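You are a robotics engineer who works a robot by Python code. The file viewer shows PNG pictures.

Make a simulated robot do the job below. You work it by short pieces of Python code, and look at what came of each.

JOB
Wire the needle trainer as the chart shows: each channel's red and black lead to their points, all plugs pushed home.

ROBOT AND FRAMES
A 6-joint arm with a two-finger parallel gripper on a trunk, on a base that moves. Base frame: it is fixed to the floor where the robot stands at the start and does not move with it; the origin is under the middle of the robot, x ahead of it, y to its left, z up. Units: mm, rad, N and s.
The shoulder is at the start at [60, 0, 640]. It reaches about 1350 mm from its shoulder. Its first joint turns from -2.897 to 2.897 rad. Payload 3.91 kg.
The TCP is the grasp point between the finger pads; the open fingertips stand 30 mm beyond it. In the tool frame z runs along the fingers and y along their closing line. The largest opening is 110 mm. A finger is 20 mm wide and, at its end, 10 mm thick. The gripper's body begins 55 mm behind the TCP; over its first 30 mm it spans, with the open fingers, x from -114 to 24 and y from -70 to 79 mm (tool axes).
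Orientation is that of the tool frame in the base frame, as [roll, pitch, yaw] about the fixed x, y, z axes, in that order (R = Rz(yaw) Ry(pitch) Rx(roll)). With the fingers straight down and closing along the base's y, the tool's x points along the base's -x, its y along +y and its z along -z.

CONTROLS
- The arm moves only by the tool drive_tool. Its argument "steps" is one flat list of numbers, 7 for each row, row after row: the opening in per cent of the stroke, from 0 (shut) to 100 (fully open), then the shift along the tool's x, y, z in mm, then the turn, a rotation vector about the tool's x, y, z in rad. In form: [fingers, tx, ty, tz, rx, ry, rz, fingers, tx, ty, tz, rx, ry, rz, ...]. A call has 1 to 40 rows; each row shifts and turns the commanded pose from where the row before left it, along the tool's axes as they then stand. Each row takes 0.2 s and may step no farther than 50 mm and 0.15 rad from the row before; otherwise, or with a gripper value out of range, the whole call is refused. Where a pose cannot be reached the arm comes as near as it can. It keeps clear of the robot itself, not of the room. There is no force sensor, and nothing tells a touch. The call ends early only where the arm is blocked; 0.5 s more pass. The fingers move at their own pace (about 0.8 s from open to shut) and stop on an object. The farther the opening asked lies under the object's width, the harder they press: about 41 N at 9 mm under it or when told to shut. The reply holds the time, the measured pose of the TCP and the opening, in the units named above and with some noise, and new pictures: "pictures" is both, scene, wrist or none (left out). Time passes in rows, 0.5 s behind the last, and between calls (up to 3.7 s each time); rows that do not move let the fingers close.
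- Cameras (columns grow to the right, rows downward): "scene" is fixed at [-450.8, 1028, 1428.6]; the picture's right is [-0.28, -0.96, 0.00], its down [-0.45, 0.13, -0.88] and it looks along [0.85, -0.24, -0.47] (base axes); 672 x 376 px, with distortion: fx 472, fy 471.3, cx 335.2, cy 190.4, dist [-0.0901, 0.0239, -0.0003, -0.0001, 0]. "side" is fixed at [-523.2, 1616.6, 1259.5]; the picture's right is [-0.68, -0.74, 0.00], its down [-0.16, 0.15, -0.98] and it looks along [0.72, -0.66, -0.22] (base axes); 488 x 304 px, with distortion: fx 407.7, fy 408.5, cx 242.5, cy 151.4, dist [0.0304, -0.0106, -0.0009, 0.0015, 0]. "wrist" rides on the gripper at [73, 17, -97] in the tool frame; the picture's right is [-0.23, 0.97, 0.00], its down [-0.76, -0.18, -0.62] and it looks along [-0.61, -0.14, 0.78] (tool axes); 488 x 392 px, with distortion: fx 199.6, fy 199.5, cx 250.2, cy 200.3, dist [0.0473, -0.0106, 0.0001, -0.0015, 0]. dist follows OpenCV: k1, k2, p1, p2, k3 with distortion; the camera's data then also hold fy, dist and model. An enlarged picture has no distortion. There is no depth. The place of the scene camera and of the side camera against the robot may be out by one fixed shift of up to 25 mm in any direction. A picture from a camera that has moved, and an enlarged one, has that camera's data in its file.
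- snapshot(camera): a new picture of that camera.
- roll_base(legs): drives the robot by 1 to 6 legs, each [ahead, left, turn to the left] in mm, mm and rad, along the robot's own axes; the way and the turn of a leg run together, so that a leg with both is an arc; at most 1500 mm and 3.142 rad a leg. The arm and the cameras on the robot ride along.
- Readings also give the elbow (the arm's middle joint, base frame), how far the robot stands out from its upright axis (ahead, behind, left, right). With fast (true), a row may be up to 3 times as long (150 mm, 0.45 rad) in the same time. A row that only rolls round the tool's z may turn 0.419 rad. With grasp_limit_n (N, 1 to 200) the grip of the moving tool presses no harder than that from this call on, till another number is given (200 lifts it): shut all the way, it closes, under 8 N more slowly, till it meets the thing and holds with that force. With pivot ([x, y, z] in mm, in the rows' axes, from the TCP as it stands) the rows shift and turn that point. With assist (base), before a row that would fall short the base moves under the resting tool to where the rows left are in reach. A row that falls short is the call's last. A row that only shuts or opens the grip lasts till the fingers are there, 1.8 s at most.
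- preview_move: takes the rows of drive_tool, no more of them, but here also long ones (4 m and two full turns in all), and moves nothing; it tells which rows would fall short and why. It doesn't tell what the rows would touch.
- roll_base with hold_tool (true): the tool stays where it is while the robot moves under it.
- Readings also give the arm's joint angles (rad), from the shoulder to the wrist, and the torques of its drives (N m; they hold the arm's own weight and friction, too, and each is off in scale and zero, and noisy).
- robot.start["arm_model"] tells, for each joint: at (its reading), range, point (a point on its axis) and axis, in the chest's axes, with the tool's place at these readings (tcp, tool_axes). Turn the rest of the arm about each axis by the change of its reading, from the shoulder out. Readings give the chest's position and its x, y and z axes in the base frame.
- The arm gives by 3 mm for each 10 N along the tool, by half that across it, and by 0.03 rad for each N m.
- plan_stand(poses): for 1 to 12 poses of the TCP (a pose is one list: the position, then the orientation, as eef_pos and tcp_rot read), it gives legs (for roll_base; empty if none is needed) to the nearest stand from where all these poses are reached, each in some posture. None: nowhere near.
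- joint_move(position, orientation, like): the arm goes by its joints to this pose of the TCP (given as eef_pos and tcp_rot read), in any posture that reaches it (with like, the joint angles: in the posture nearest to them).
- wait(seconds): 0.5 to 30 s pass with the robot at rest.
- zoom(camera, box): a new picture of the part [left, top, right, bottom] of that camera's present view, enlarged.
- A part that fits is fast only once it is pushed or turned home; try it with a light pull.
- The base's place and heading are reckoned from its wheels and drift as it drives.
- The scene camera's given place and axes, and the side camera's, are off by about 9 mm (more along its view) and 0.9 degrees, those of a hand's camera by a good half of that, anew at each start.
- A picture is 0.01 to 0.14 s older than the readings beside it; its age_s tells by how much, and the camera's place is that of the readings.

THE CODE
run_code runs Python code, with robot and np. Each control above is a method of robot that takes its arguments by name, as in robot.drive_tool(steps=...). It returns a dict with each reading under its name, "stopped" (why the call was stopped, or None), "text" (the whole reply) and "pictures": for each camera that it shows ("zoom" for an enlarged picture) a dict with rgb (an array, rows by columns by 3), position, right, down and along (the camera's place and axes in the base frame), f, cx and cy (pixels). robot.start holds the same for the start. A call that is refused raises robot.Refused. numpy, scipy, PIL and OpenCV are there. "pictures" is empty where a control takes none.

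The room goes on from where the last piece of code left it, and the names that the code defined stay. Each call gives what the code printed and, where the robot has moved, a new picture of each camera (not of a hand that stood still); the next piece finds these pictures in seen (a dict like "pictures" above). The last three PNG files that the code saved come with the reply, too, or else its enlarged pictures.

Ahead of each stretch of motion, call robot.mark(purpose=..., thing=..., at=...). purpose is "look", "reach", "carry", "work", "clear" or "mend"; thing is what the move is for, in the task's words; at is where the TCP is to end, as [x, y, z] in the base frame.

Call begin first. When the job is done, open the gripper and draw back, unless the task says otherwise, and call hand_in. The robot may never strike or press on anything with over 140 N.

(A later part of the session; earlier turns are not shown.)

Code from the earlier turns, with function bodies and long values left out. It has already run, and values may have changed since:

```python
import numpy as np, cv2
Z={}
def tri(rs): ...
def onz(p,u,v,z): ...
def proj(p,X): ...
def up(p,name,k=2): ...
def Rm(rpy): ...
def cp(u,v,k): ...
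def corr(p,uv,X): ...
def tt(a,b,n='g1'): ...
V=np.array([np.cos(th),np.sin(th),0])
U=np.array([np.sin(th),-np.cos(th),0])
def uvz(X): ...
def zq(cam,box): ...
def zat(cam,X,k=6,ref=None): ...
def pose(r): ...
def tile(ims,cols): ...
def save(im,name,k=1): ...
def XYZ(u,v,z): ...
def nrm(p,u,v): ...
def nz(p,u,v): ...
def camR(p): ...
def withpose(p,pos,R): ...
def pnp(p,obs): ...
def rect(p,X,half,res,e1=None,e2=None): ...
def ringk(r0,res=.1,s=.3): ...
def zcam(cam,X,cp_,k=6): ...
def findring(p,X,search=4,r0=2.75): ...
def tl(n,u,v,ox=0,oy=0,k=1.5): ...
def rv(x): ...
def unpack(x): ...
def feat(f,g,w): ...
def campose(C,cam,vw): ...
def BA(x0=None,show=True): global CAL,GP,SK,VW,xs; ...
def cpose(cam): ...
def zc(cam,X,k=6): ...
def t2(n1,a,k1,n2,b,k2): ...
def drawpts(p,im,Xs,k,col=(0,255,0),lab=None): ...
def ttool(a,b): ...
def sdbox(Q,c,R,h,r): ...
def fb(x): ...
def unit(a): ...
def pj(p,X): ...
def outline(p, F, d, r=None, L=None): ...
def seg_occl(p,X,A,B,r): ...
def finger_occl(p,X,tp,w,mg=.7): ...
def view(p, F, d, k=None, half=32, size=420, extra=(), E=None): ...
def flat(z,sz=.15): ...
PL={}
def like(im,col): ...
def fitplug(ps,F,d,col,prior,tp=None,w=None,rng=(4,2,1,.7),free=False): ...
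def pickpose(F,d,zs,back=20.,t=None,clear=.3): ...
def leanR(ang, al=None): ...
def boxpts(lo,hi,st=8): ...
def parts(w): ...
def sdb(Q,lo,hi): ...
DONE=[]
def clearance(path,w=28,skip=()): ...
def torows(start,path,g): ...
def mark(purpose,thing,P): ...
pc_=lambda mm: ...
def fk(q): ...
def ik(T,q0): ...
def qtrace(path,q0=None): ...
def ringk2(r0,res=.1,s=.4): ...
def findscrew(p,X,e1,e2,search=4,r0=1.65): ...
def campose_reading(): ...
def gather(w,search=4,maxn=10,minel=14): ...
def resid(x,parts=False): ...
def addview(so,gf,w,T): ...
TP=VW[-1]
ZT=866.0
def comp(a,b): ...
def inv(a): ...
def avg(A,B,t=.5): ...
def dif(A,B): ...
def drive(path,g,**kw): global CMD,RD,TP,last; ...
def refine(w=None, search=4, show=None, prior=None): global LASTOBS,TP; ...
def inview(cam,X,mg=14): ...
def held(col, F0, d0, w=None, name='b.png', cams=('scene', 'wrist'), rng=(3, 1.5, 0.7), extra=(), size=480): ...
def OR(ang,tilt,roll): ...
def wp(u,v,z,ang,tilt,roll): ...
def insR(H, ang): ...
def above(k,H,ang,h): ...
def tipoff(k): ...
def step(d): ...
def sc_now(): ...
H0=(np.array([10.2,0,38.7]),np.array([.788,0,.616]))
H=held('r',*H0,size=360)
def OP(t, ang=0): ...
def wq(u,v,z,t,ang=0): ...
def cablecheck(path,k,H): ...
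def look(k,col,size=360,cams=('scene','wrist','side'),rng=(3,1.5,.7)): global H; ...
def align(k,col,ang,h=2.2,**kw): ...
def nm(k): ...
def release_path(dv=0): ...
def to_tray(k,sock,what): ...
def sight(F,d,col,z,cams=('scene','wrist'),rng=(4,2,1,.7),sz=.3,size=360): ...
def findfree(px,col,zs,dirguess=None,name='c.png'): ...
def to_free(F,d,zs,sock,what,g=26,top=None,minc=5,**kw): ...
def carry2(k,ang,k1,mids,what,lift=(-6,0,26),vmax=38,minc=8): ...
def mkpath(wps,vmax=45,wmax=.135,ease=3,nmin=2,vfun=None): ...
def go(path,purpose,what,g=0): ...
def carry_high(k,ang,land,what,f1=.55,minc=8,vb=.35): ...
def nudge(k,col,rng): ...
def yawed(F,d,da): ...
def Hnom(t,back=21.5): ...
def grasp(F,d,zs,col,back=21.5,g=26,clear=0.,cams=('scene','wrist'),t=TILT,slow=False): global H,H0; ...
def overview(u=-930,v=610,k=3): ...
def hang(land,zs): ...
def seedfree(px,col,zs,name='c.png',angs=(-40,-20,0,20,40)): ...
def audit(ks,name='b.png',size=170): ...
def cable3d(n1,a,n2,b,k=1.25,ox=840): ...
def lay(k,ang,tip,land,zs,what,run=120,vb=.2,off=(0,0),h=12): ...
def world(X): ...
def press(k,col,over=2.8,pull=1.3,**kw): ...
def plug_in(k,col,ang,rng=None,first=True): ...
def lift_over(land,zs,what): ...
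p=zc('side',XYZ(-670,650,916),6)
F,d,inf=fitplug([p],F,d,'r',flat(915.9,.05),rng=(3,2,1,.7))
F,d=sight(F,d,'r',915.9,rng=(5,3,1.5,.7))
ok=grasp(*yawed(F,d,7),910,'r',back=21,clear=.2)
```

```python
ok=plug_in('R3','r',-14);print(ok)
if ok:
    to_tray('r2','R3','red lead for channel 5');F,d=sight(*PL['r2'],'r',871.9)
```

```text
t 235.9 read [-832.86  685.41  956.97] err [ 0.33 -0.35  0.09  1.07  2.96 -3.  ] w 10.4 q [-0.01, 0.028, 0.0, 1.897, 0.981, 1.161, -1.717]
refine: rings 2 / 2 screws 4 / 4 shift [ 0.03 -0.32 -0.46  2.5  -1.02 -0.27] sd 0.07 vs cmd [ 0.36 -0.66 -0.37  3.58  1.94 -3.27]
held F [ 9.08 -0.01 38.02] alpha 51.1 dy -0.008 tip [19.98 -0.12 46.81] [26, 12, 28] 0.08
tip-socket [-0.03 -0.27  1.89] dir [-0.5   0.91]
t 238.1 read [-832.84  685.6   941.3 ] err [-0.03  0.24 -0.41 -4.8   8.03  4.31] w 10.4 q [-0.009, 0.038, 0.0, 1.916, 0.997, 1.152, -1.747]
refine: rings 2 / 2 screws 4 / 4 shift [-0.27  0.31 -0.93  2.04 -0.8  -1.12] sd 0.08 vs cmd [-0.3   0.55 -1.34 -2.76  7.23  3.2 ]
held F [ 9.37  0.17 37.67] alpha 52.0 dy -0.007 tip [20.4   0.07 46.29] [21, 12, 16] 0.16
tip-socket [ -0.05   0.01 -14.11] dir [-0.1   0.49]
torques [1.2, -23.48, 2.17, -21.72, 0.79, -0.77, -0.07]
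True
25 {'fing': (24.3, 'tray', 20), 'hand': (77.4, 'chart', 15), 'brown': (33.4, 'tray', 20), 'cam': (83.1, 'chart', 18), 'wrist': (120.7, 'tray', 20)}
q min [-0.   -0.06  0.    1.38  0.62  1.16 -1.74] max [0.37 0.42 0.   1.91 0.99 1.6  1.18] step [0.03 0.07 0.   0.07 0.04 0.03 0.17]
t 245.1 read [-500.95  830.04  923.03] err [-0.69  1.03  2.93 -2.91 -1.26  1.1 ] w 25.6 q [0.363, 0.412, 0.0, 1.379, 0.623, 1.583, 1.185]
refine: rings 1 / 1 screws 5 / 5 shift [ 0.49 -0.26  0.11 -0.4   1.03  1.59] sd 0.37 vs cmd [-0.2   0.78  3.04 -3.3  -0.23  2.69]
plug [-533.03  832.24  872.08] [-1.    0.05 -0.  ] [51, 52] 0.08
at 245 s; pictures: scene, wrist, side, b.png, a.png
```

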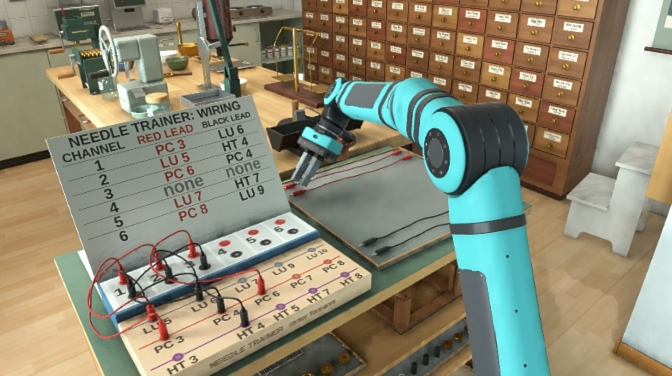

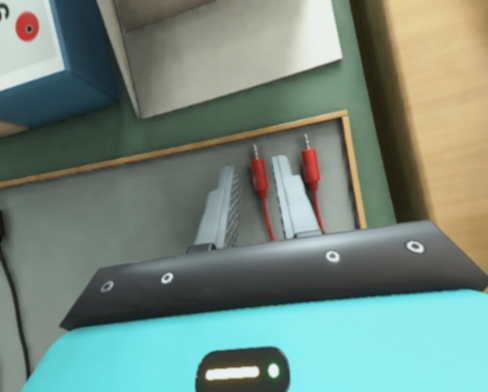

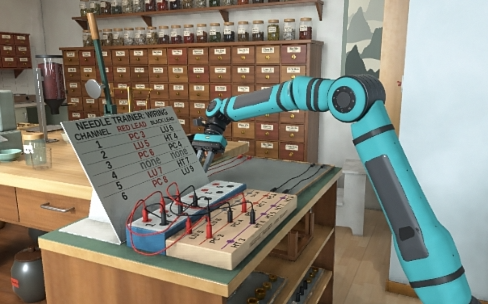

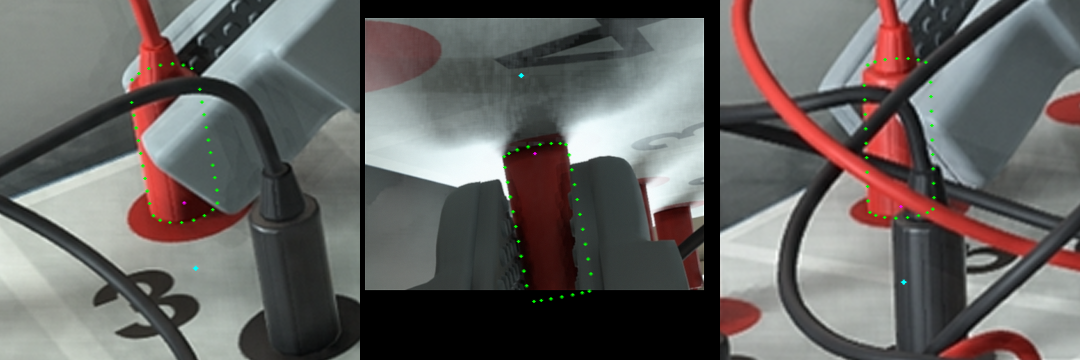

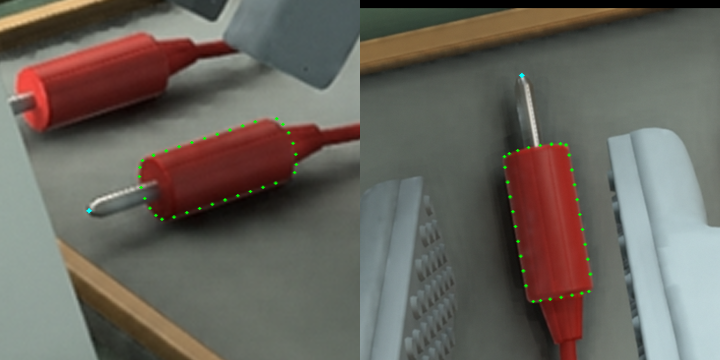

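```python
def carry_low(k,ang,what,mids=None,off=(0,0)):
    u,v,z=uvz(TP[0]);pre=above(k,(H[0],H0[1]),ang,12);pre=(pre[0]+XYZ(*off,0),pre[1]);u1,v1,z1=uvz(pre[0])
    mids=mids or [(u+.15*(u1-u),v+.55*(v1-v)),(u+.6*(u1-u),v+1.05*(v1-v))]
    wps=[TP,wp(u,v-.04*(v-v1),z+32,-5,38,174),wp(*mids[0],985,-8+ang*.3,42,118),wp(*mids[1],1000,-5+ang*.75,48,50),wp(u1+10,v1,z1+16,ang,51,6),pre]
    path=mkpath(wps,vmax=30,wmax=.143)
    c=clearance(path[2:],11);c2=clearance([above(k,H,ang,-14)],22);print(len(path),c,c2);Q=qtrace(path)
    assert min(x[0] for x in c.values())>10 and Q[:,5].max()<1.97 and Q[:,5].min()>.45 and min(x[0] for x in c2.values())>3
    mark('carry',what,pre[0]);drive(path,0)
ok=grasp(F,d,ZT,'r')
if ok:
    carry_low('R5',-42,'red lead plug to channel 5 red socket');look('R5','r');overview(-620,690,2.2)
```

```text
t 247.1 read [-501.01  831.65  896.34] err [-0.02  1.12  0.54  2.64 -3.06 -2.35] w 10.1 q [0.363, 0.422, 0.0, 1.415, 0.623, 1.541, 1.157]
refine: rings 0 / 0 screws 5 / 5 shift [ 0.85 -0.1  -0.29 -0.19  0.4   0.58] sd 0.6 vs cmd [ 0.83  1.01  0.25  2.45 -2.67 -1.77]
held F [11.14  0.09 39.16] alpha 49.9 dy 0.007 tip [21.86  0.2  48.18] [30, 15] 0.07
axis over corner 5.8 back 22.3
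23 {'fing': (32.5, 'box', 20), 'hand': (73.8, 'box', 20), 'brown': (53.4, 'tray', 0), 'cam': (47.8, 'box', 20), 'wrist': (100.6, 'box', 20)} {'fing': (6.6, 'box', 0), 'hand': (50.4, 'box', 0), 'brown': (115.5, 'box', 0), 'cam': (28.8, 'box', 0), 'wrist': (79.2, 'box', 0)}
q min [ 0.16 -0.09  0.    1.39  0.62  0.92 -1.51] max [0.39 0.43 0.   2.01 0.99 1.56 1.15] step [0.03 0.04 0.   0.05 0.03 0.04 0.15]
t 252.9 read [-711.82  673.21  968.9 ] err [-1.4  -0.81  0.08 -7.55 -0.78 -0.64] w 10.1 q [0.155, -0.098, 0.0, 2.005, 0.979, 0.922, -1.497]
refine: rings 4 / 5 screws 2 / 2 shift [ 1.43 -0.15 -0.86 -1.25 -3.04 -0.62] sd 0.06 vs cmd [ 0.03 -0.95 -0.79 -8.8  -3.82 -1.27]
held F [12.11 -0.02 37.8 ] alpha 60.0 dy -0.01 tip [24.23 -0.16 44.8 ] [15, 16, 34] 0.09
tip-socket [ 3.09 -3.58 11.26] dir [ 6.53 -5.44]
at 253 s; pictures: scene, wrist, side, b.png, c.png
```

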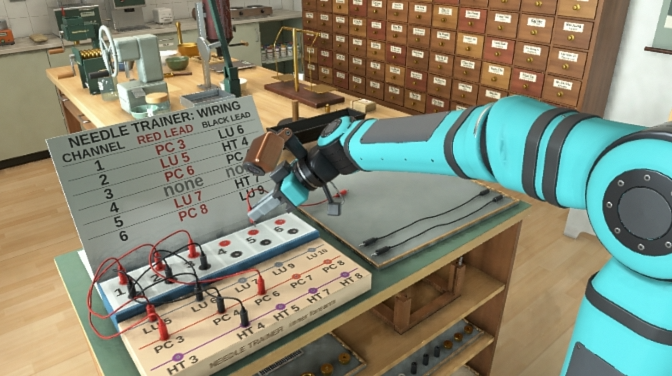

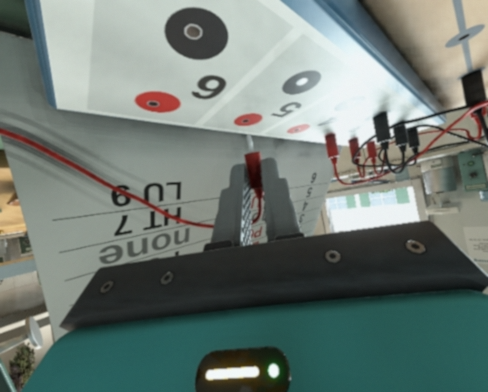

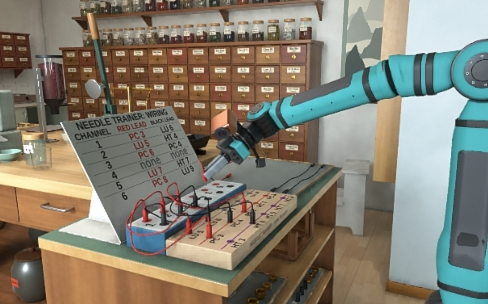

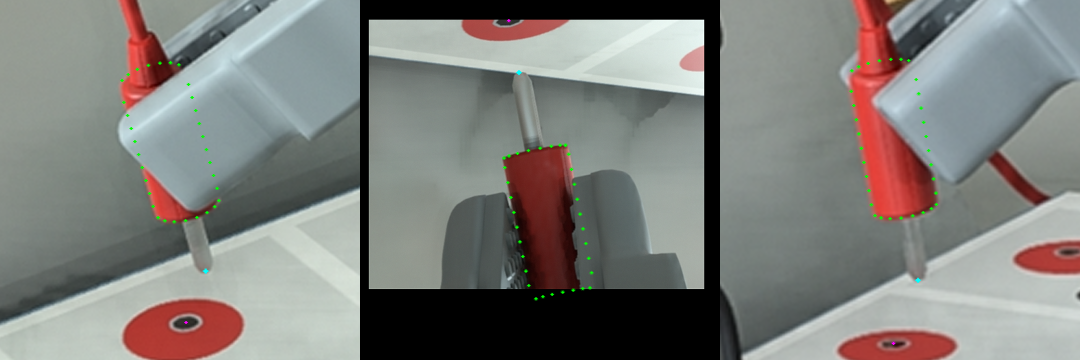

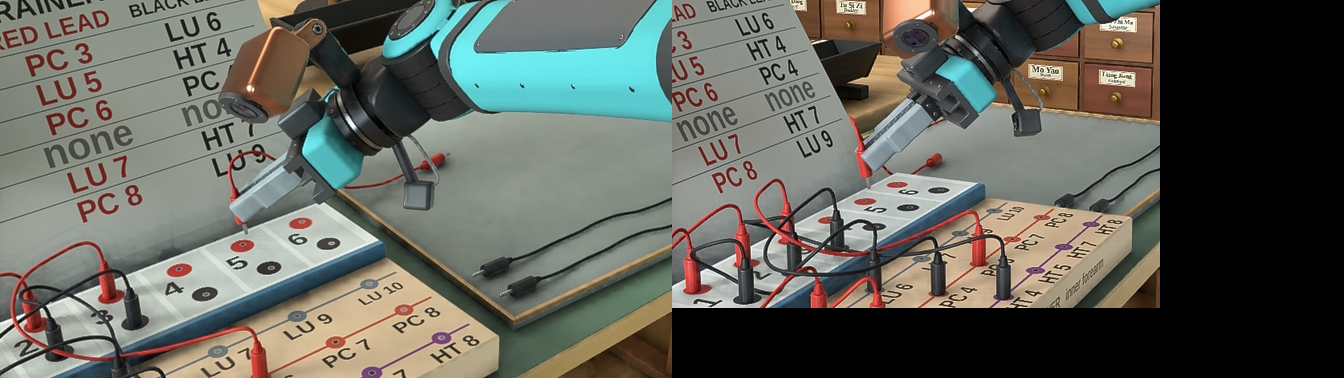

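```python
for a in (-42,-35,-28): print(a,clearance([above('R5',H,a,-16)],22))
T=above('R5',H,-36,5);drive(mkpath([TP,T],vmax=10,wmax=.08,ease=1),0);look('R5','r')
```

```text
-42 {'fing': (3.4, 'box', 0), 'hand': (33.4, 'box', 0), 'brown': (108.3, 'box', 0), 'cam': (12.1, 'arm', 0), 'wrist': (54.1, 'box', 0)}
-35 {'fing': (3.4, 'box', 0), 'hand': (33.4, 'box', 0), 'brown': (108.3, 'box', 0), 'cam': (11.8, 'box', 0), 'wrist': (54.5, 'box', 0)}
-28 {'fing': (3.4, 'box', 0), 'hand': (33.4, 'box', 0), 'brown': (108.3, 'box', 0), 'cam': (12.3, 'box', 0), 'wrist': (56.7, 'box', 0)}
t 254.3 read [-707.27  676.69  958.3 ] err [-0.71  2.16 -0.01  6.56  1.17  0.84] w 10.1 q [0.206, -0.063, 0.0, 2.037, 1.192, 1.031, -1.756]
refine: rings 3 / 3 screws 3 / 3 shift [ 0.56 -1.04 -0.44  0.   -2.82  0.09] sd 0.07 vs cmd [-0.15  1.12 -0.45  6.57 -1.65  0.93]
held F [12.08  0.02 37.91] alpha 60.1 dy -0.008 tip [24.22 -0.1  44.88] [21, 15, 35] 0.11
tip-socket [-0.19  1.38  4.59] dir [0.14 0.25]
at 254 s; pictures: scene, wrist, side, b.png
```

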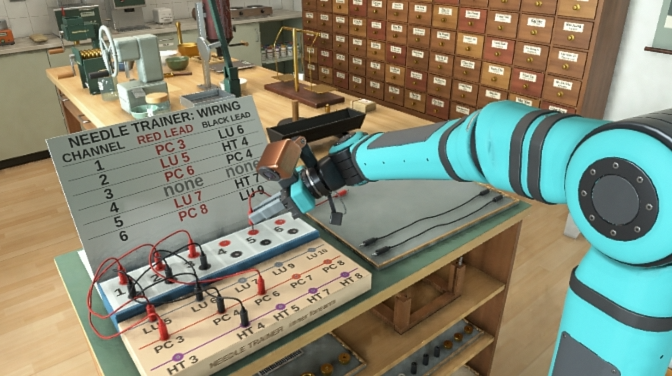

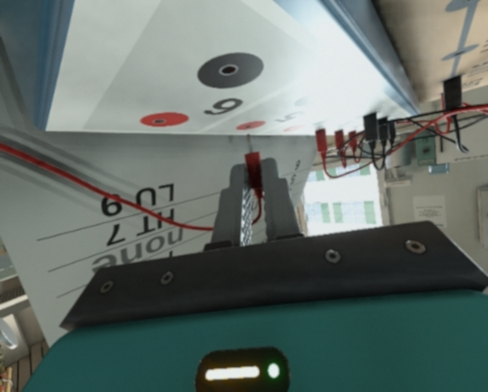

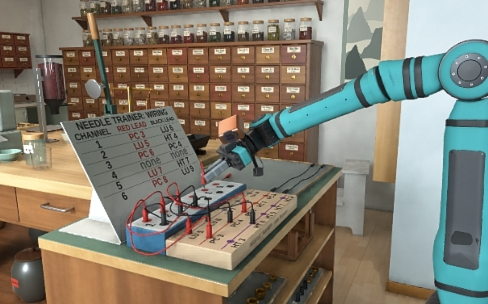

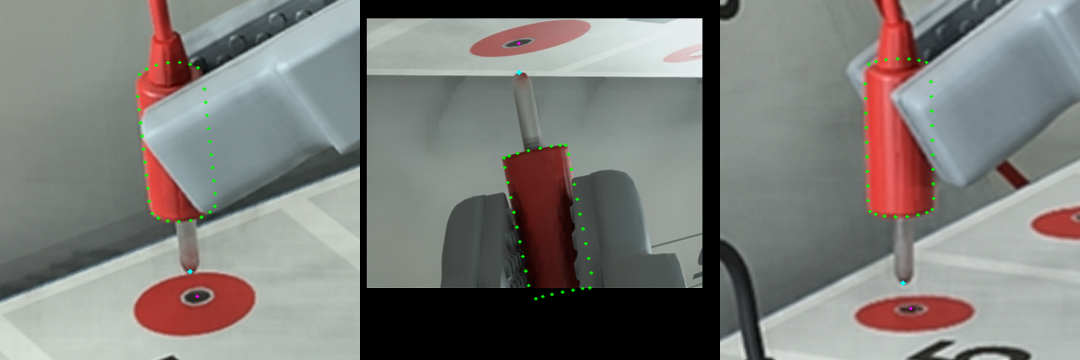

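```python
o=nudge('R5','r',(3,1.5,.7))
if np.hypot(*o[:2])<1.6: o=press('R5','r')
Y=XYZ(-450,770,872);Z['f']=zc('scene',Y,4);Z['f2']=zc('side',Y,6);save(tile([Z['f']['rgb'],Z['f2']['rgb']],2),'c.png')
```

```text
t 254.9 read [-707.12  675.    956.07] err [-0.6   0.73  0.81 -0.15  3.27  0.44] w 10.1 q [0.208, -0.061, 0.0, 2.04, 1.194, 1.031, -1.761]
refine: rings 2 / 2 screws 3 / 3 shift [ 0.69  0.27 -0.4   1.71 -1.56 -0.81] sd 0.15 vs cmd [ 0.09  1.01  0.41  1.56  1.71 -0.38]
held F [12.12  0.02 37.77] alpha 60.0 dy -0.01 tip [24.25 -0.12 44.77] [21, 15, 35] 0.12
tip-socket [0.12 1.04 2.5 ] dir [-0.05  0.48]
t 257.4 read [-706.96  673.98  939.86] err [-0.41 -0.25 -0.41  4.11  1.37 -2.99] w 10.1 q [0.208, -0.056, 0.0, 2.068, 1.218, 1.014, -1.803]
refine: rings 0 / 0 screws 3 / 3 shift [ 0.36 -0.58 -0.76  0.33  0.14  0.04] sd 0.45 vs cmd [-0.05 -0.83 -1.17  4.44  1.51 -2.95]
held F [12.   -0.79 38.02] alpha 58.7 dy -0.023 tip [23.95 -1.11 45.3 ] [15, 12, 32] 0.15
tip-socket [  0.03   0.58 -13.98] dir [-0.75  2.12]
torques [-1.11, -20.41, 2.46, -18.82, 0.85, 0.89, -0.08]
at 257 s; pictures: scene, wrist, side, b.png, c.png
```

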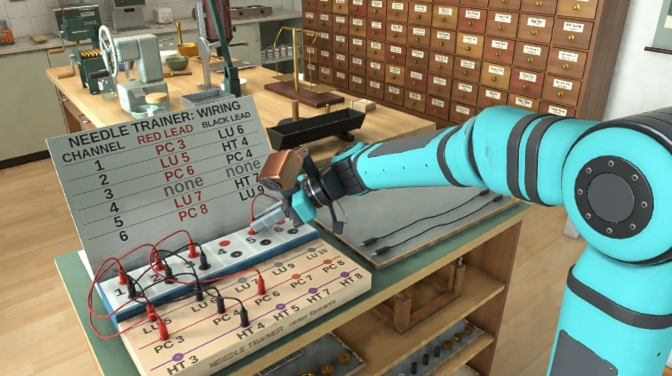

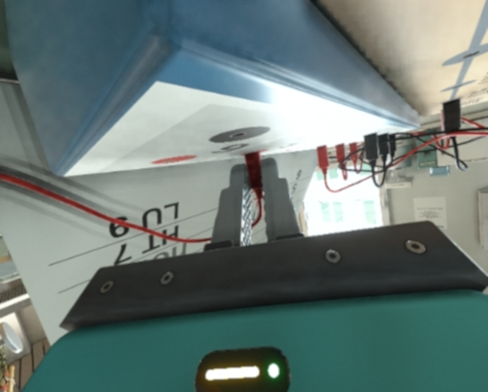

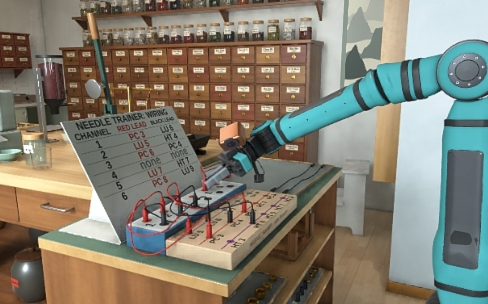

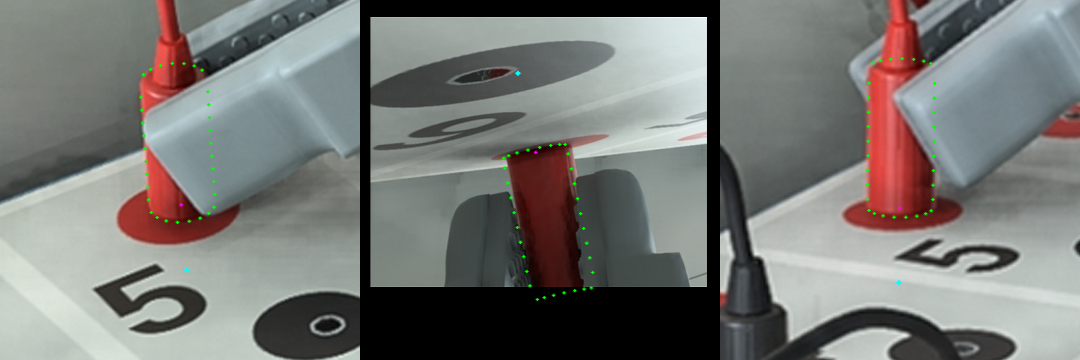

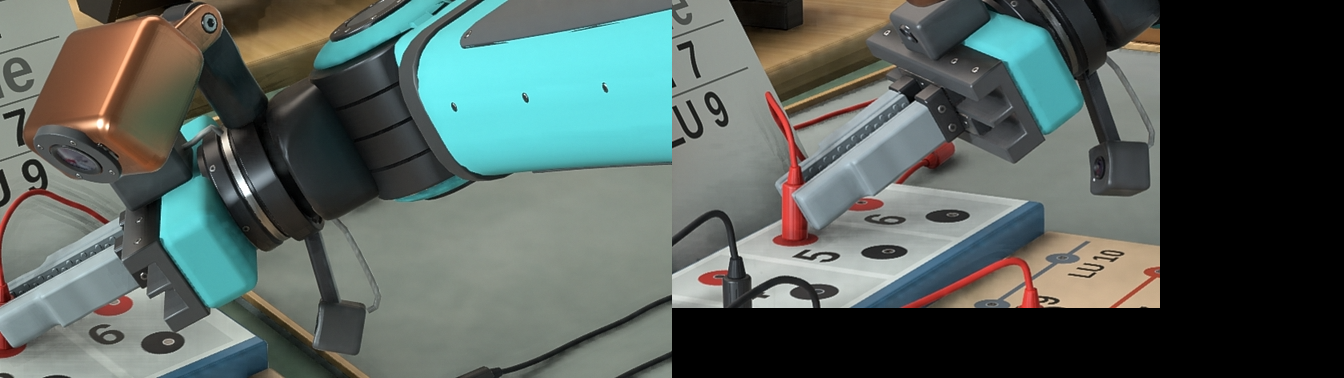

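```python
print(uvz(onz(sc_now(),340,194,871.9)))
p=Z['f2'];F=onz(p,273,152,871.9);d=unit(F-onz(p,260,159,871.9));print(uvz(F),uvz(d))
F,d,inf=fitplug([p],F,unit(U),'r',flat(871.9,.05),rng=(3,2,1,.7));print(uvz(F),uvz(d),inf['n'],inf['med'])
save(view(p,F,d,size=400,half=40),'c.png')
DONE.append('R5')
for da in (0,10,20): print(da,clearance([pickpose(*yawed(F,d,da),ZT,back=22)],26))
DONE.pop()
```

```text
[-446.5   759.42  871.9 ]
[-438.51  756.8   871.9 ] [1. 0. 0.]
[-436.56  755.43  871.9 ] [0.99 0.13 0.  ] [24] 0.07
0 {'fing': (0.3, 'tray', 0), 'hand': (38.4, 'chart', 0), 'brown': (4.7, 'box', 0), 'cam': (131.3, 'chart', 0), 'wrist': (37.4, 'chart', 0)}
10 {'fing': (0.3, 'tray', 0), 'hand': (32.6, 'chart', 0), 'brown': (9.4, 'tray', 0), 'cam': (133.6, 'chart', 0), 'wrist': (51.0, 'chart', 0)}
20 {'fing': (0.3, 'tray', 0), 'hand': (37.7, 'chart', 0), 'brown': (9.4, 'tray', 0), 'cam': (136.7, 'chart', 0), 'wrist': (66.1, 'chart', 0)}
at 257 s; pictures: c.png
```

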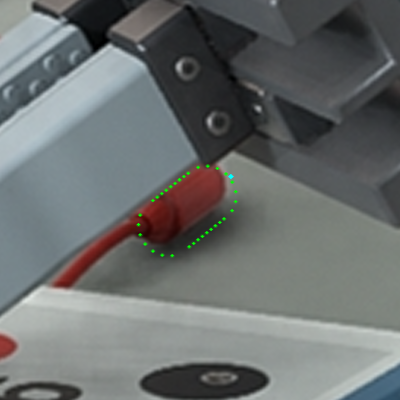

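```python
to_free(*yawed(F,d,10),ZT,'R5','free plug of the channel 5 red lead',g=28,top=1010)
F,d=sight(F,d,'r',871.9,rng=(9,6,3,1.5,.7))
```

```text
18 {'fing': (24.3, 'tray', 13), 'hand': (37.0, 'chart', 13), 'brown': (24.9, 'box', 13), 'cam': (126.1, 'box', 0), 'wrist': (60.9, 'chart', 13)} {'fing': (0.3, 'tray', 0), 'hand': (32.6, 'chart', 0), 'brown': (9.4, 'tray', 0), 'cam': (133.6, 'chart', 0), 'wrist': (51.0, 'chart', 0)}
q min [ 0.12 -0.08  0.    1.61 -0.7   1.02 -1.79] max [ 0.26  0.15  0.    2.06  1.21  1.25 -1.66] step [0.02 0.03 0.   0.08 0.16 0.07 0.04]
t 262.1 read [-470.15  748.37  921.  ] err [-1.83 -0.36  0.91 -7.31  0.63  1.56] w 28.3 q [0.122, 0.143, 0.0, 1.759, -0.702, 1.044, -1.71]
refine: rings 0 / 0 screws 0 / 0 shift [0. 0. 0. 0. 0. 0.] sd 1.2 vs cmd [-1.83 -0.36  0.91 -7.31  0.63  1.56]
plug [-430.18  760.62  872.41] [ 0.99  0.12 -0.  ] [31, 52] 0.07
at 262 s; pictures: scene, wrist, side, a.png
```

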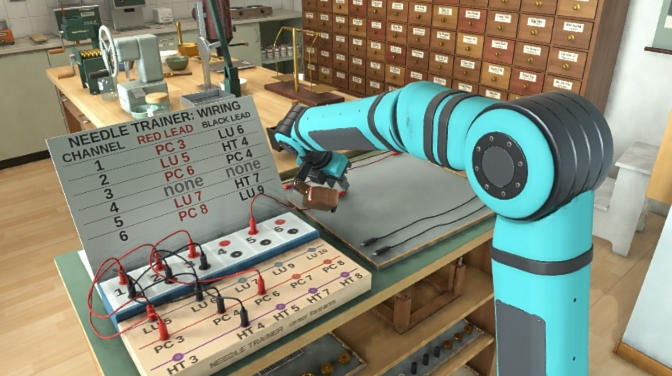

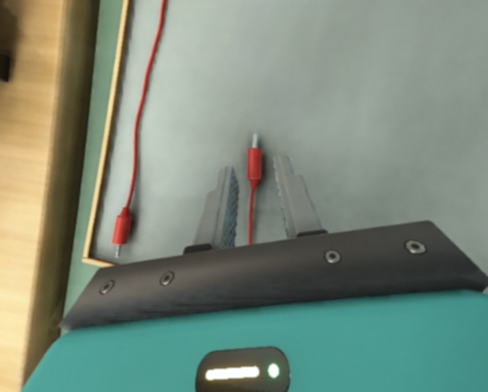

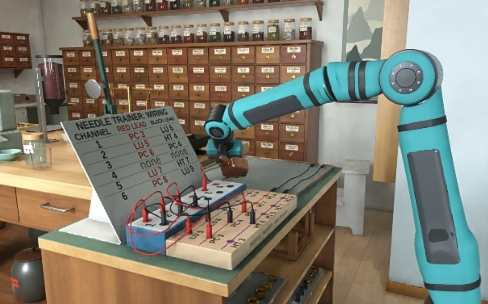

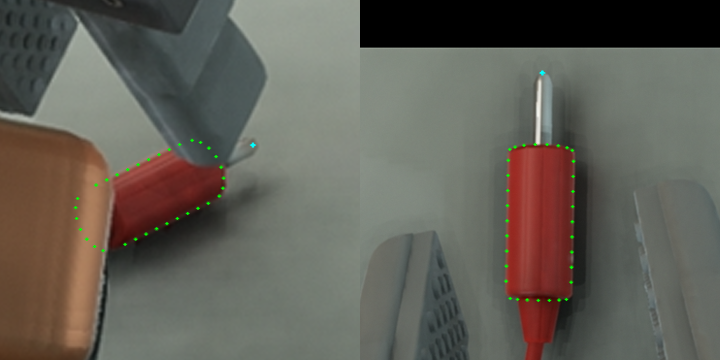

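```python
F2,d2=yawed(F,d,8);print(clearance([pickpose(F2,d2,ZT,back=21)],28))
ok=grasp(F2,d2,ZT+.3,'r',back=21,g=28,cams=('wrist',))
if ok:
    carry2('LU7',-6,'R5',[(-560,715,1040,-18,10),(-720,685,1160,15,0),(-825,690,1135,38,-8),(-862,630,1075,49,-8),(-812,588,1020,51,-6)],'red lead plug to LU 7',lift=(-8,-4,28));look('LU7','r');overview(-790,610,2.8)
```

```text
{'fing': (0.3, 'tray', 0), 'hand': (40.7, 'chart', 0), 'brown': (9.4, 'tray', 0), 'cam': (137.1, 'chart', 0), 'wrist': (47.4, 'chart', 0)}
t 263.9 read [-459.8   756.89  896.12] err [1.42 1.71 0.03 1.9  0.82 4.69] w 10.4 q [0.133, 0.176, 0.0, 1.765, -0.719, 1.033, -1.642]
refine: rings 0 / 0 screws 0 / 0 shift [0. 0. 0. 0. 0. 0.] sd 1.2 vs cmd [1.42 1.71 0.03 1.9  0.82 4.69]
held F [ 9.47  0.38 39.09] alpha 52.1 dy 0.005 tip [20.52  0.46 47.69] [12] 0.03
axis over corner 4.8 back 20.9
24 {'fing': (19.1, 'box', 21), 'hand': (40.3, 'chart', 0), 'brown': (39.8, 'box', 0), 'cam': (44.0, 'arm', 21), 'wrist': (68.0, 'chart', 0)}
q min [-0.07 -0.11  0.    1.32 -0.72  1.04 -1.86] max [ 0.13  0.18  0.    2.04  0.94  1.73 -1.41] step [0.05 0.05 0.   0.11 0.12 0.09 0.08]
span 229
t 269.1 read [-792.22  580.42  953.99] err [-1.31 -0.48  0.63  0.63 -3.91  2.62] w 10.4 q [0.077, -0.103, 0.0, 2.04, 0.942, 1.332, -1.857]
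refine: rings 3 / 5 screws 3 / 4 shift [ 0.49  0.05 -1.49  1.55  2.05  0.08] sd 0.05 vs cmd [-0.82 -0.44 -0.86  2.18 -1.85  2.69]
held F [ 9.95  0.31 38.98] alpha 53.7 dy 0.007 tip [21.23  0.41 47.28] [35, 14, 29] 0.12
tip-socket [ 0.04 -0.51 10.8 ] dir [ 1.72 -0.46]
at 269 s; pictures: scene, wrist, side, b.png, c.png
```

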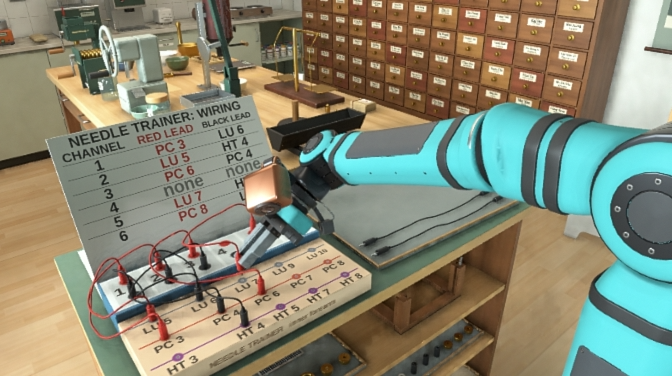

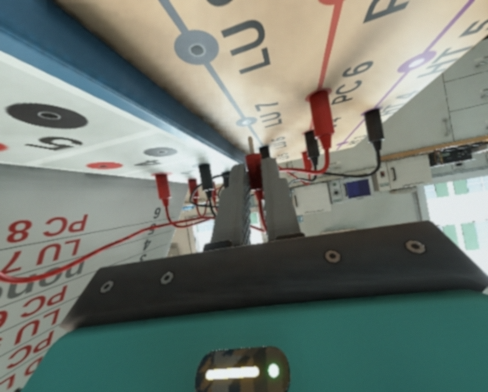

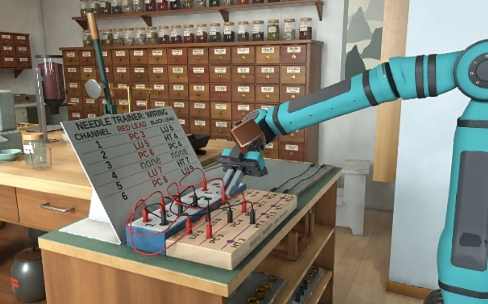

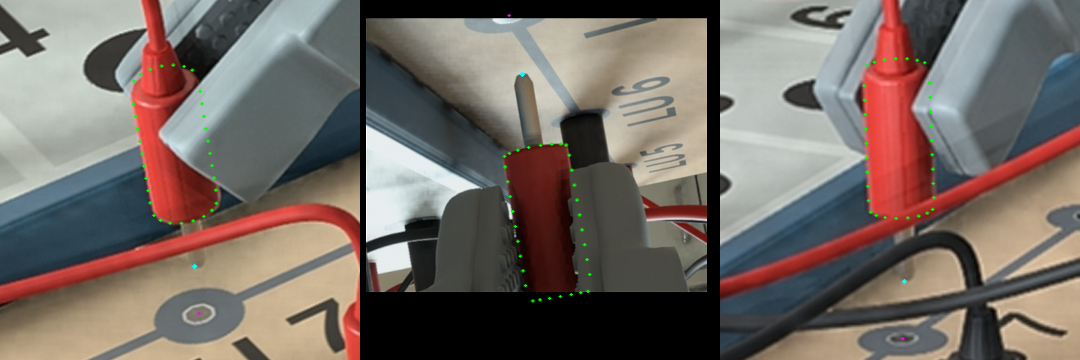

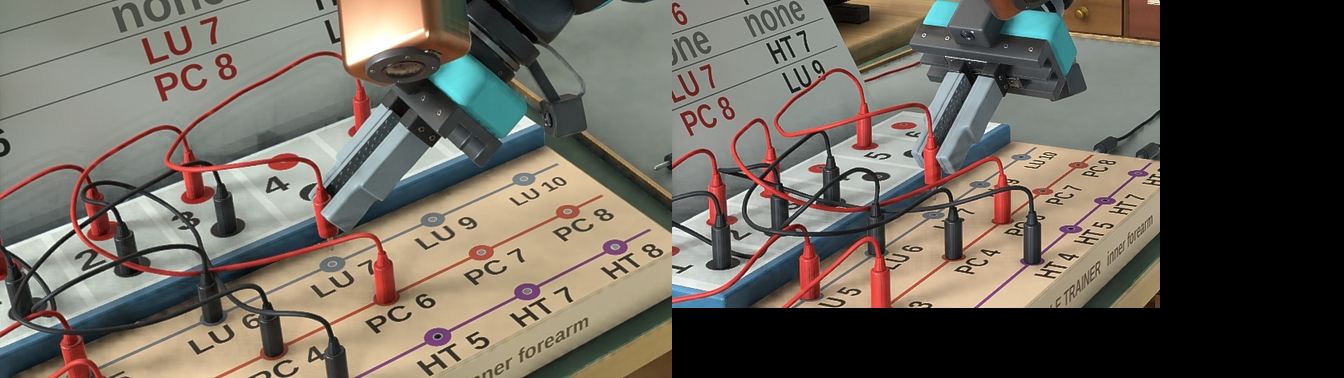

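```python
ok=plug_in('LU7','r',-6);print(ok)
if ok:
    to_tray('b4','LU7','black lead for channel 5');F,d=sight(*PL['b4'],'b',871.9,rng=(2.5,1.5,1,.7))
```

```text
t 270.0 read [-791.2   580.55  943.31] err [-0.79 -0.    0.16 -0.85 -5.13 -8.69] w 10.4 q [0.086, -0.099, 0.0, 2.065, 0.976, 1.319, -1.892]
refine: rings 2 / 2 screws 4 / 4 shift [ 0.68 -0.21 -1.08  4.71  0.49 -0.43] sd 0.1 vs cmd [-0.11 -0.21 -0.92  3.86 -4.62 -9.13]
held F [ 9.96  0.24 38.91] alpha 54.0 dy -0.0 tip [21.29  0.23 47.14] [33, 14, 25] 0.13
tip-socket [0.29 0.35 1.22] dir [0.66 0.6 ]
t 272.3 read [-791.36  581.92  927.37] err [-0.55  1.93 -0.74 -8.31  6.32  2.37] w 10.4 q [0.087, -0.089, 0.0, 2.086, 0.986, 1.309, -1.918]
refine: rings 2 / 2 screws 4 / 4 shift [ 0.63 -1.41 -0.53  3.39 -2.39 -0.36] sd 0.11 vs cmd [ 0.08  0.53 -1.27 -4.92  3.93  2.01]
held F [10.08  0.13 38.9 ] alpha 54.9 dy -0.011 tip [21.53 -0.02 46.96] [33, 14, 29] 0.14
tip-socket [  0.21   0.48 -14.18] dir [1.35 0.84]
torques [1.33, -20.0, 2.45, -24.12, 1.46, 0.01, 0.05]
True
26 {'fing': (24.3, 'tray', 21), 'hand': (82.7, 'tray', 21), 'brown': (33.4, 'tray', 21), 'cam': (120.6, 'arm', 0), 'wrist': (120.7, 'tray', 21)}
q min [ 0.1  -0.15  0.    1.83  0.58  1.32 -1.91] max [ 0.51 -0.    0.    2.07  0.98  1.6   0.99] step [0.02 0.02 0.   0.04 0.04 0.03 0.18]
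t 278.7 read [-516.82  556.37  920.05] err [ 1.24  1.62 -0.04 -0.21 -0.29  5.43] w 25.5 q [0.511, -0.005, 0.0, 1.934, 0.583, 1.55, 0.991]
refine: rings 1 / 1 screws 8 / 8 shift [ 0.64  0.07  0.05  0.59  0.31 -0.98] sd 0.23 vs cmd [1.88 1.69 0.01 0.37 0.02 4.45]
plug [-550.01  557.18  871.68] [-1.    0.06  0.  ] [52, 52] 0.16
at 279 s; pictures: scene, wrist, side, b.png, a.png
```

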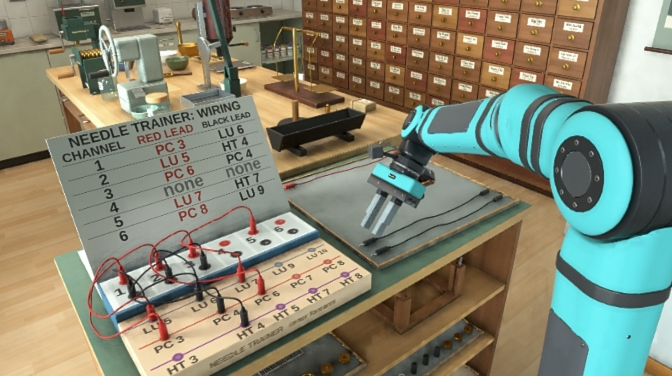

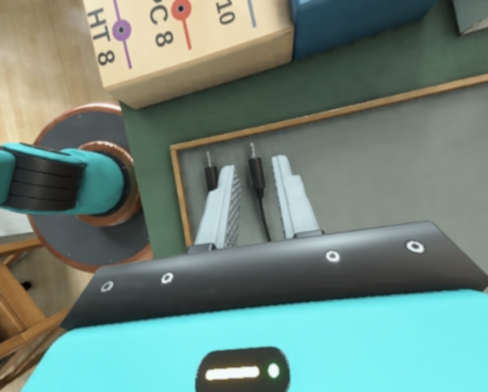

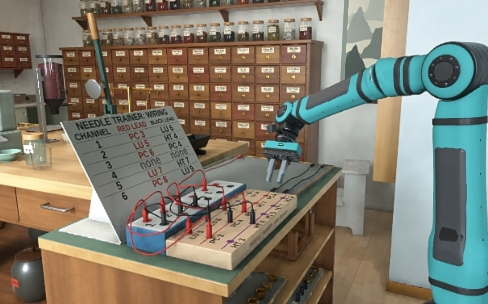

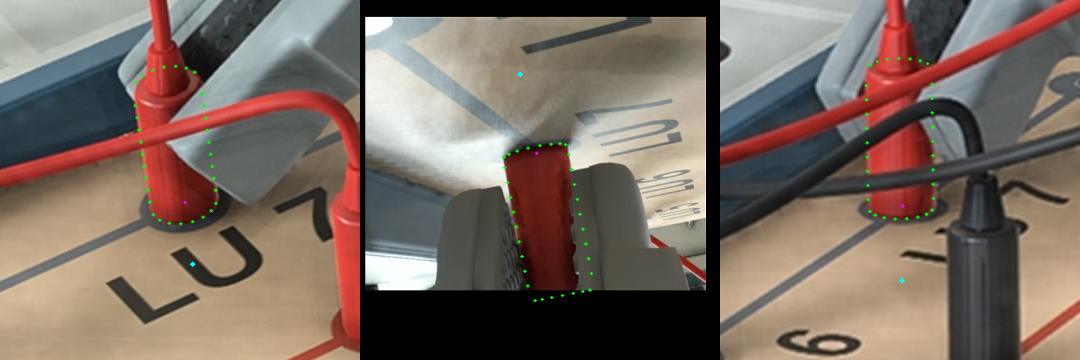

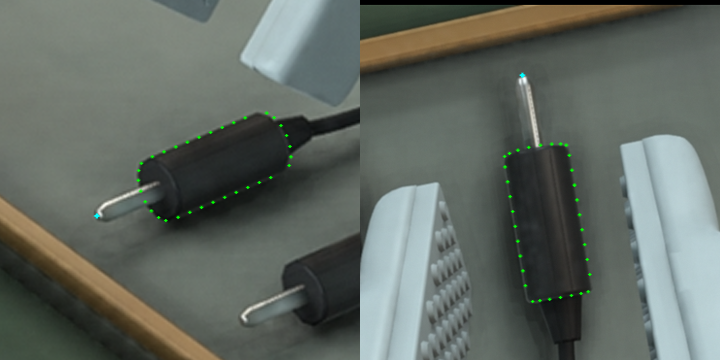

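```python
ok=grasp(F,d,ZT,'b')
if ok:
    carry_low('B5',-32,'black lead plug to channel 5 black socket',mids=[(-545,575),(-630,612)]);look('B5','b',rng=(3,2,1.2,.7));overview(-600,620,2.2)
```

```text
t 281.0 read [-518.33  554.8   897.99] err [-0.35 -0.44  2.19 -2.27  4.58 -4.4 ] w 10.6 q [0.511, 0.002, 0.0, 1.972, 0.588, 1.513, 0.976]
refine: rings 0 / 0 screws 8 / 8 shift [-0.08  0.24 -1.03  0.53  0.06  1.4 ] sd 0.37 vs cmd [-0.44 -0.2   1.16 -1.75  4.65 -3.  ]
held F [ 8.52  0.07 39.57] alpha 51.4 dy -0.002 tip [19.45  0.04 48.31] [28, 12] 0.11
axis over corner 3.9 back 20.5
at 281 s; pictures: scene, wrist, side, b.png
```

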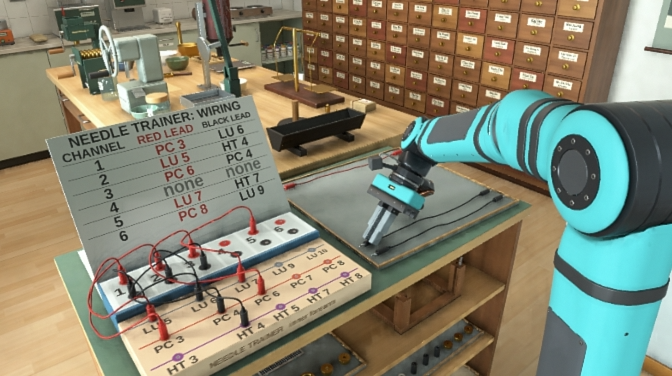

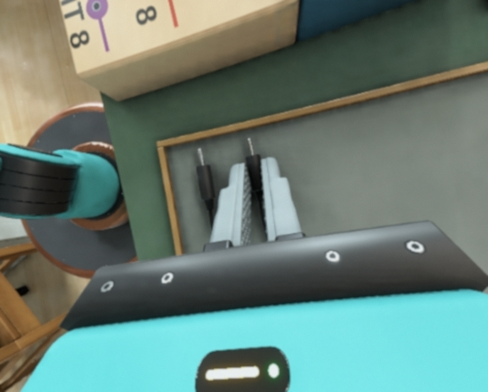

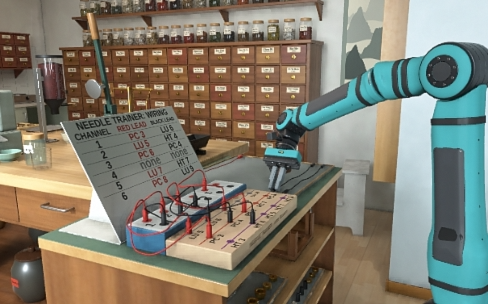

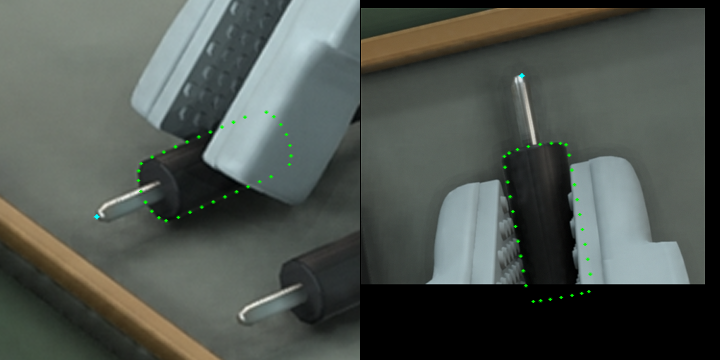

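```python
carry_low('B5',-32,'black lead plug to channel 5 black socket',mids=[(-545,575),(-630,612)]);look('B5','b',rng=(3,2,1.2,.7));overview(-600,620,2.2)
```

```text
24 {'fing': (30.6, 'box', 21), 'hand': (71.9, 'box', 21), 'brown': (53.9, 'tray', 0), 'cam': (61.5, 'arm', 21), 'wrist': (103.9, 'box', 21)} {'fing': (4.7, 'box', 0), 'hand': (46.7, 'box', 0), 'brown': (114.3, 'box', 0), 'cam': (38.0, 'arm', 0), 'wrist': (80.3, 'box', 0)}
q min [ 0.21 -0.13  0.    1.89  0.59  1.09 -1.65] max [0.51 0.01 0.   2.04 0.99 1.54 0.96] step [0.02 0.01 0.   0.02 0.03 0.03 0.14]
t 286.3 read [-708.98  626.67  967.28] err [-2.01  0.38  0.32 -0.28 -4.76  0.45] w 10.5 q [0.201, -0.133, 0.0, 2.042, 0.981, 1.093, -1.641]
refine: rings 5 / 5 screws 3 / 4 shift [ 0.76 -0.46 -0.33 -1.14 -1.97 -0.09] sd 0.07 vs cmd [-1.24 -0.09 -0.01 -1.43 -6.74  0.36]
held F [ 8.67 -0.16 39.44] alpha 51.5 dy -0.003 tip [19.63 -0.2  48.15] [22, 12, 37] 0.12
tip-socket [-0.74  0.02 11.8 ] dir [0.06 0.32]
at 286 s; pictures: scene, wrist, side, b.png, c.png
```

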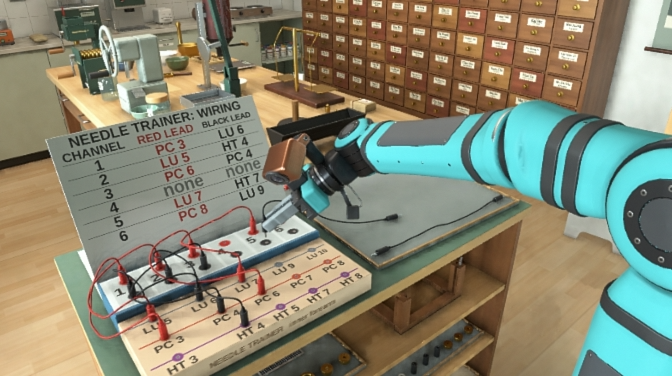

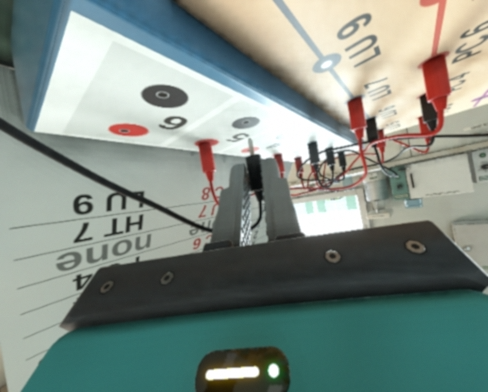

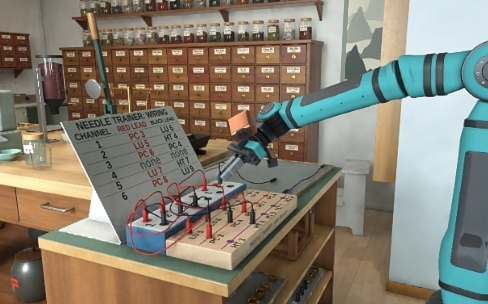

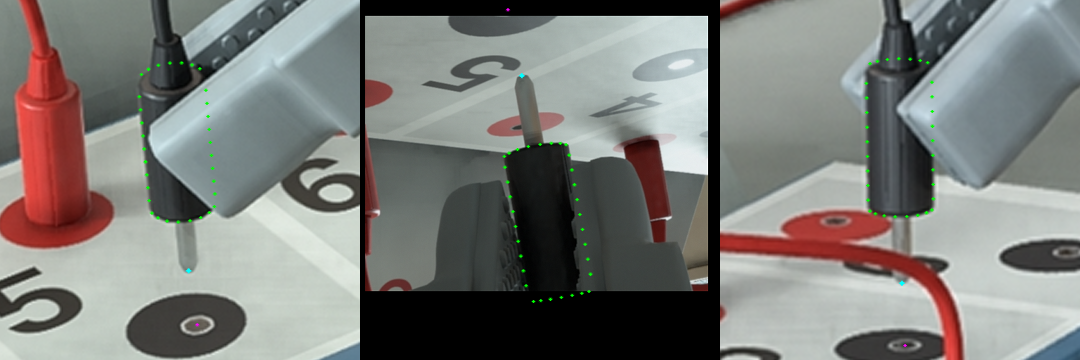

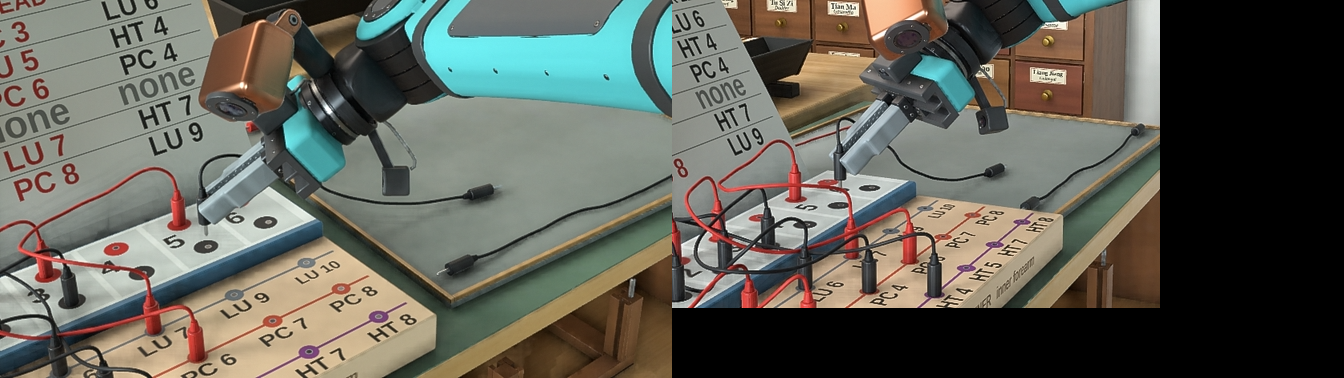

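```python
ok=plug_in('B5','b',-32);print(ok)
Y=onz(sc_now(),391,218,871.9);p=zc('scene',Y)
F,d,inf=fitplug([p],Y+13*unit(U-.2*V),unit(U-.2*V),'b',flat(871.9,.05),rng=(5,3,2,1,.7));print(uvz(F),uvz(d),inf['n'],inf['med']);save(view(p,F,d,size=300),'c.png')
DONE.append('B5')
for da in (0,8,16): print(da,clearance([pickpose(*yawed(F,d,da),ZT,back=22)],26))
DONE.pop()
```

```text
t 287.1 read [-708.01  626.31  958.31] err [-0.58 -0.12  0.9   4.25  1.47  0.21] w 10.5 q [0.202, -0.129, 0.0, 2.056, 0.988, 1.084, -1.656]
refine: rings 4 / 4 screws 3 / 4 shift [ 0.25 -0.86 -0.78  0.39 -1.76 -0.2 ] sd 0.07 vs cmd [-0.33 -0.99  0.11  4.63 -0.3   0.02]
held F [ 8.69 -0.17 39.38] alpha 51.8 dy -0.009 tip [19.69 -0.3  48.04] [25, 12, 35] 0.1
tip-socket [-0.15 -0.76  2.39] dir [0.44 0.43]
t 289.3 read [-707.66  626.96  942.35] err [-0.04  0.76  0.11 -0.78  1.99 -0.56] w 10.5 q [0.202, -0.119, 0.0, 2.077, 1.004, 1.066, -1.688]
refine: rings 2 / 2 screws 3 / 4 shift [ 0.08 -0.41 -1.46  3.24 -0.92  0.18] sd 0.09 vs cmd [ 0.03  0.35 -1.36  2.45  1.08 -0.38]
held F [ 8.94 -0.08 39.28] alpha 51.9 dy -0.016 tip [19.95 -0.3  47.93] [20, 11, 28] 0.15
tip-socket [  0.2    0.33 -14.33] dir [0.63 0.83]
torques [-0.27, -17.38, 2.32, -22.79, 1.29, -0.02, -0.05]
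True
[-418.32  596.06  871.9 ] [ 0.98 -0.19 -0.01] [52] 0.13
0 {'fing': (0.3, 'tray', 0), 'hand': (58.7, 'tray', 0), 'brown': (9.4, 'tray', 0), 'cam': (150.3, 'tray', 0), 'wrist': (90.2, 'box', 0)}
8 {'fing': (0.3, 'tray', 0), 'hand': (58.7, 'tray', 0), 'brown': (9.4, 'tray', 0), 'cam': (150.3, 'tray', 0), 'wrist': (89.5, 'box', 0)}
16 {'fing': (0.3, 'tray', 0), 'hand': (58.7, 'tray', 0), 'brown': (9.4, 'tray', 0), 'cam': (150.3, 'tray', 0), 'wrist': (89.9, 'box', 0)}
at 289 s; pictures: scene, wrist, side, b.png, c.png
```

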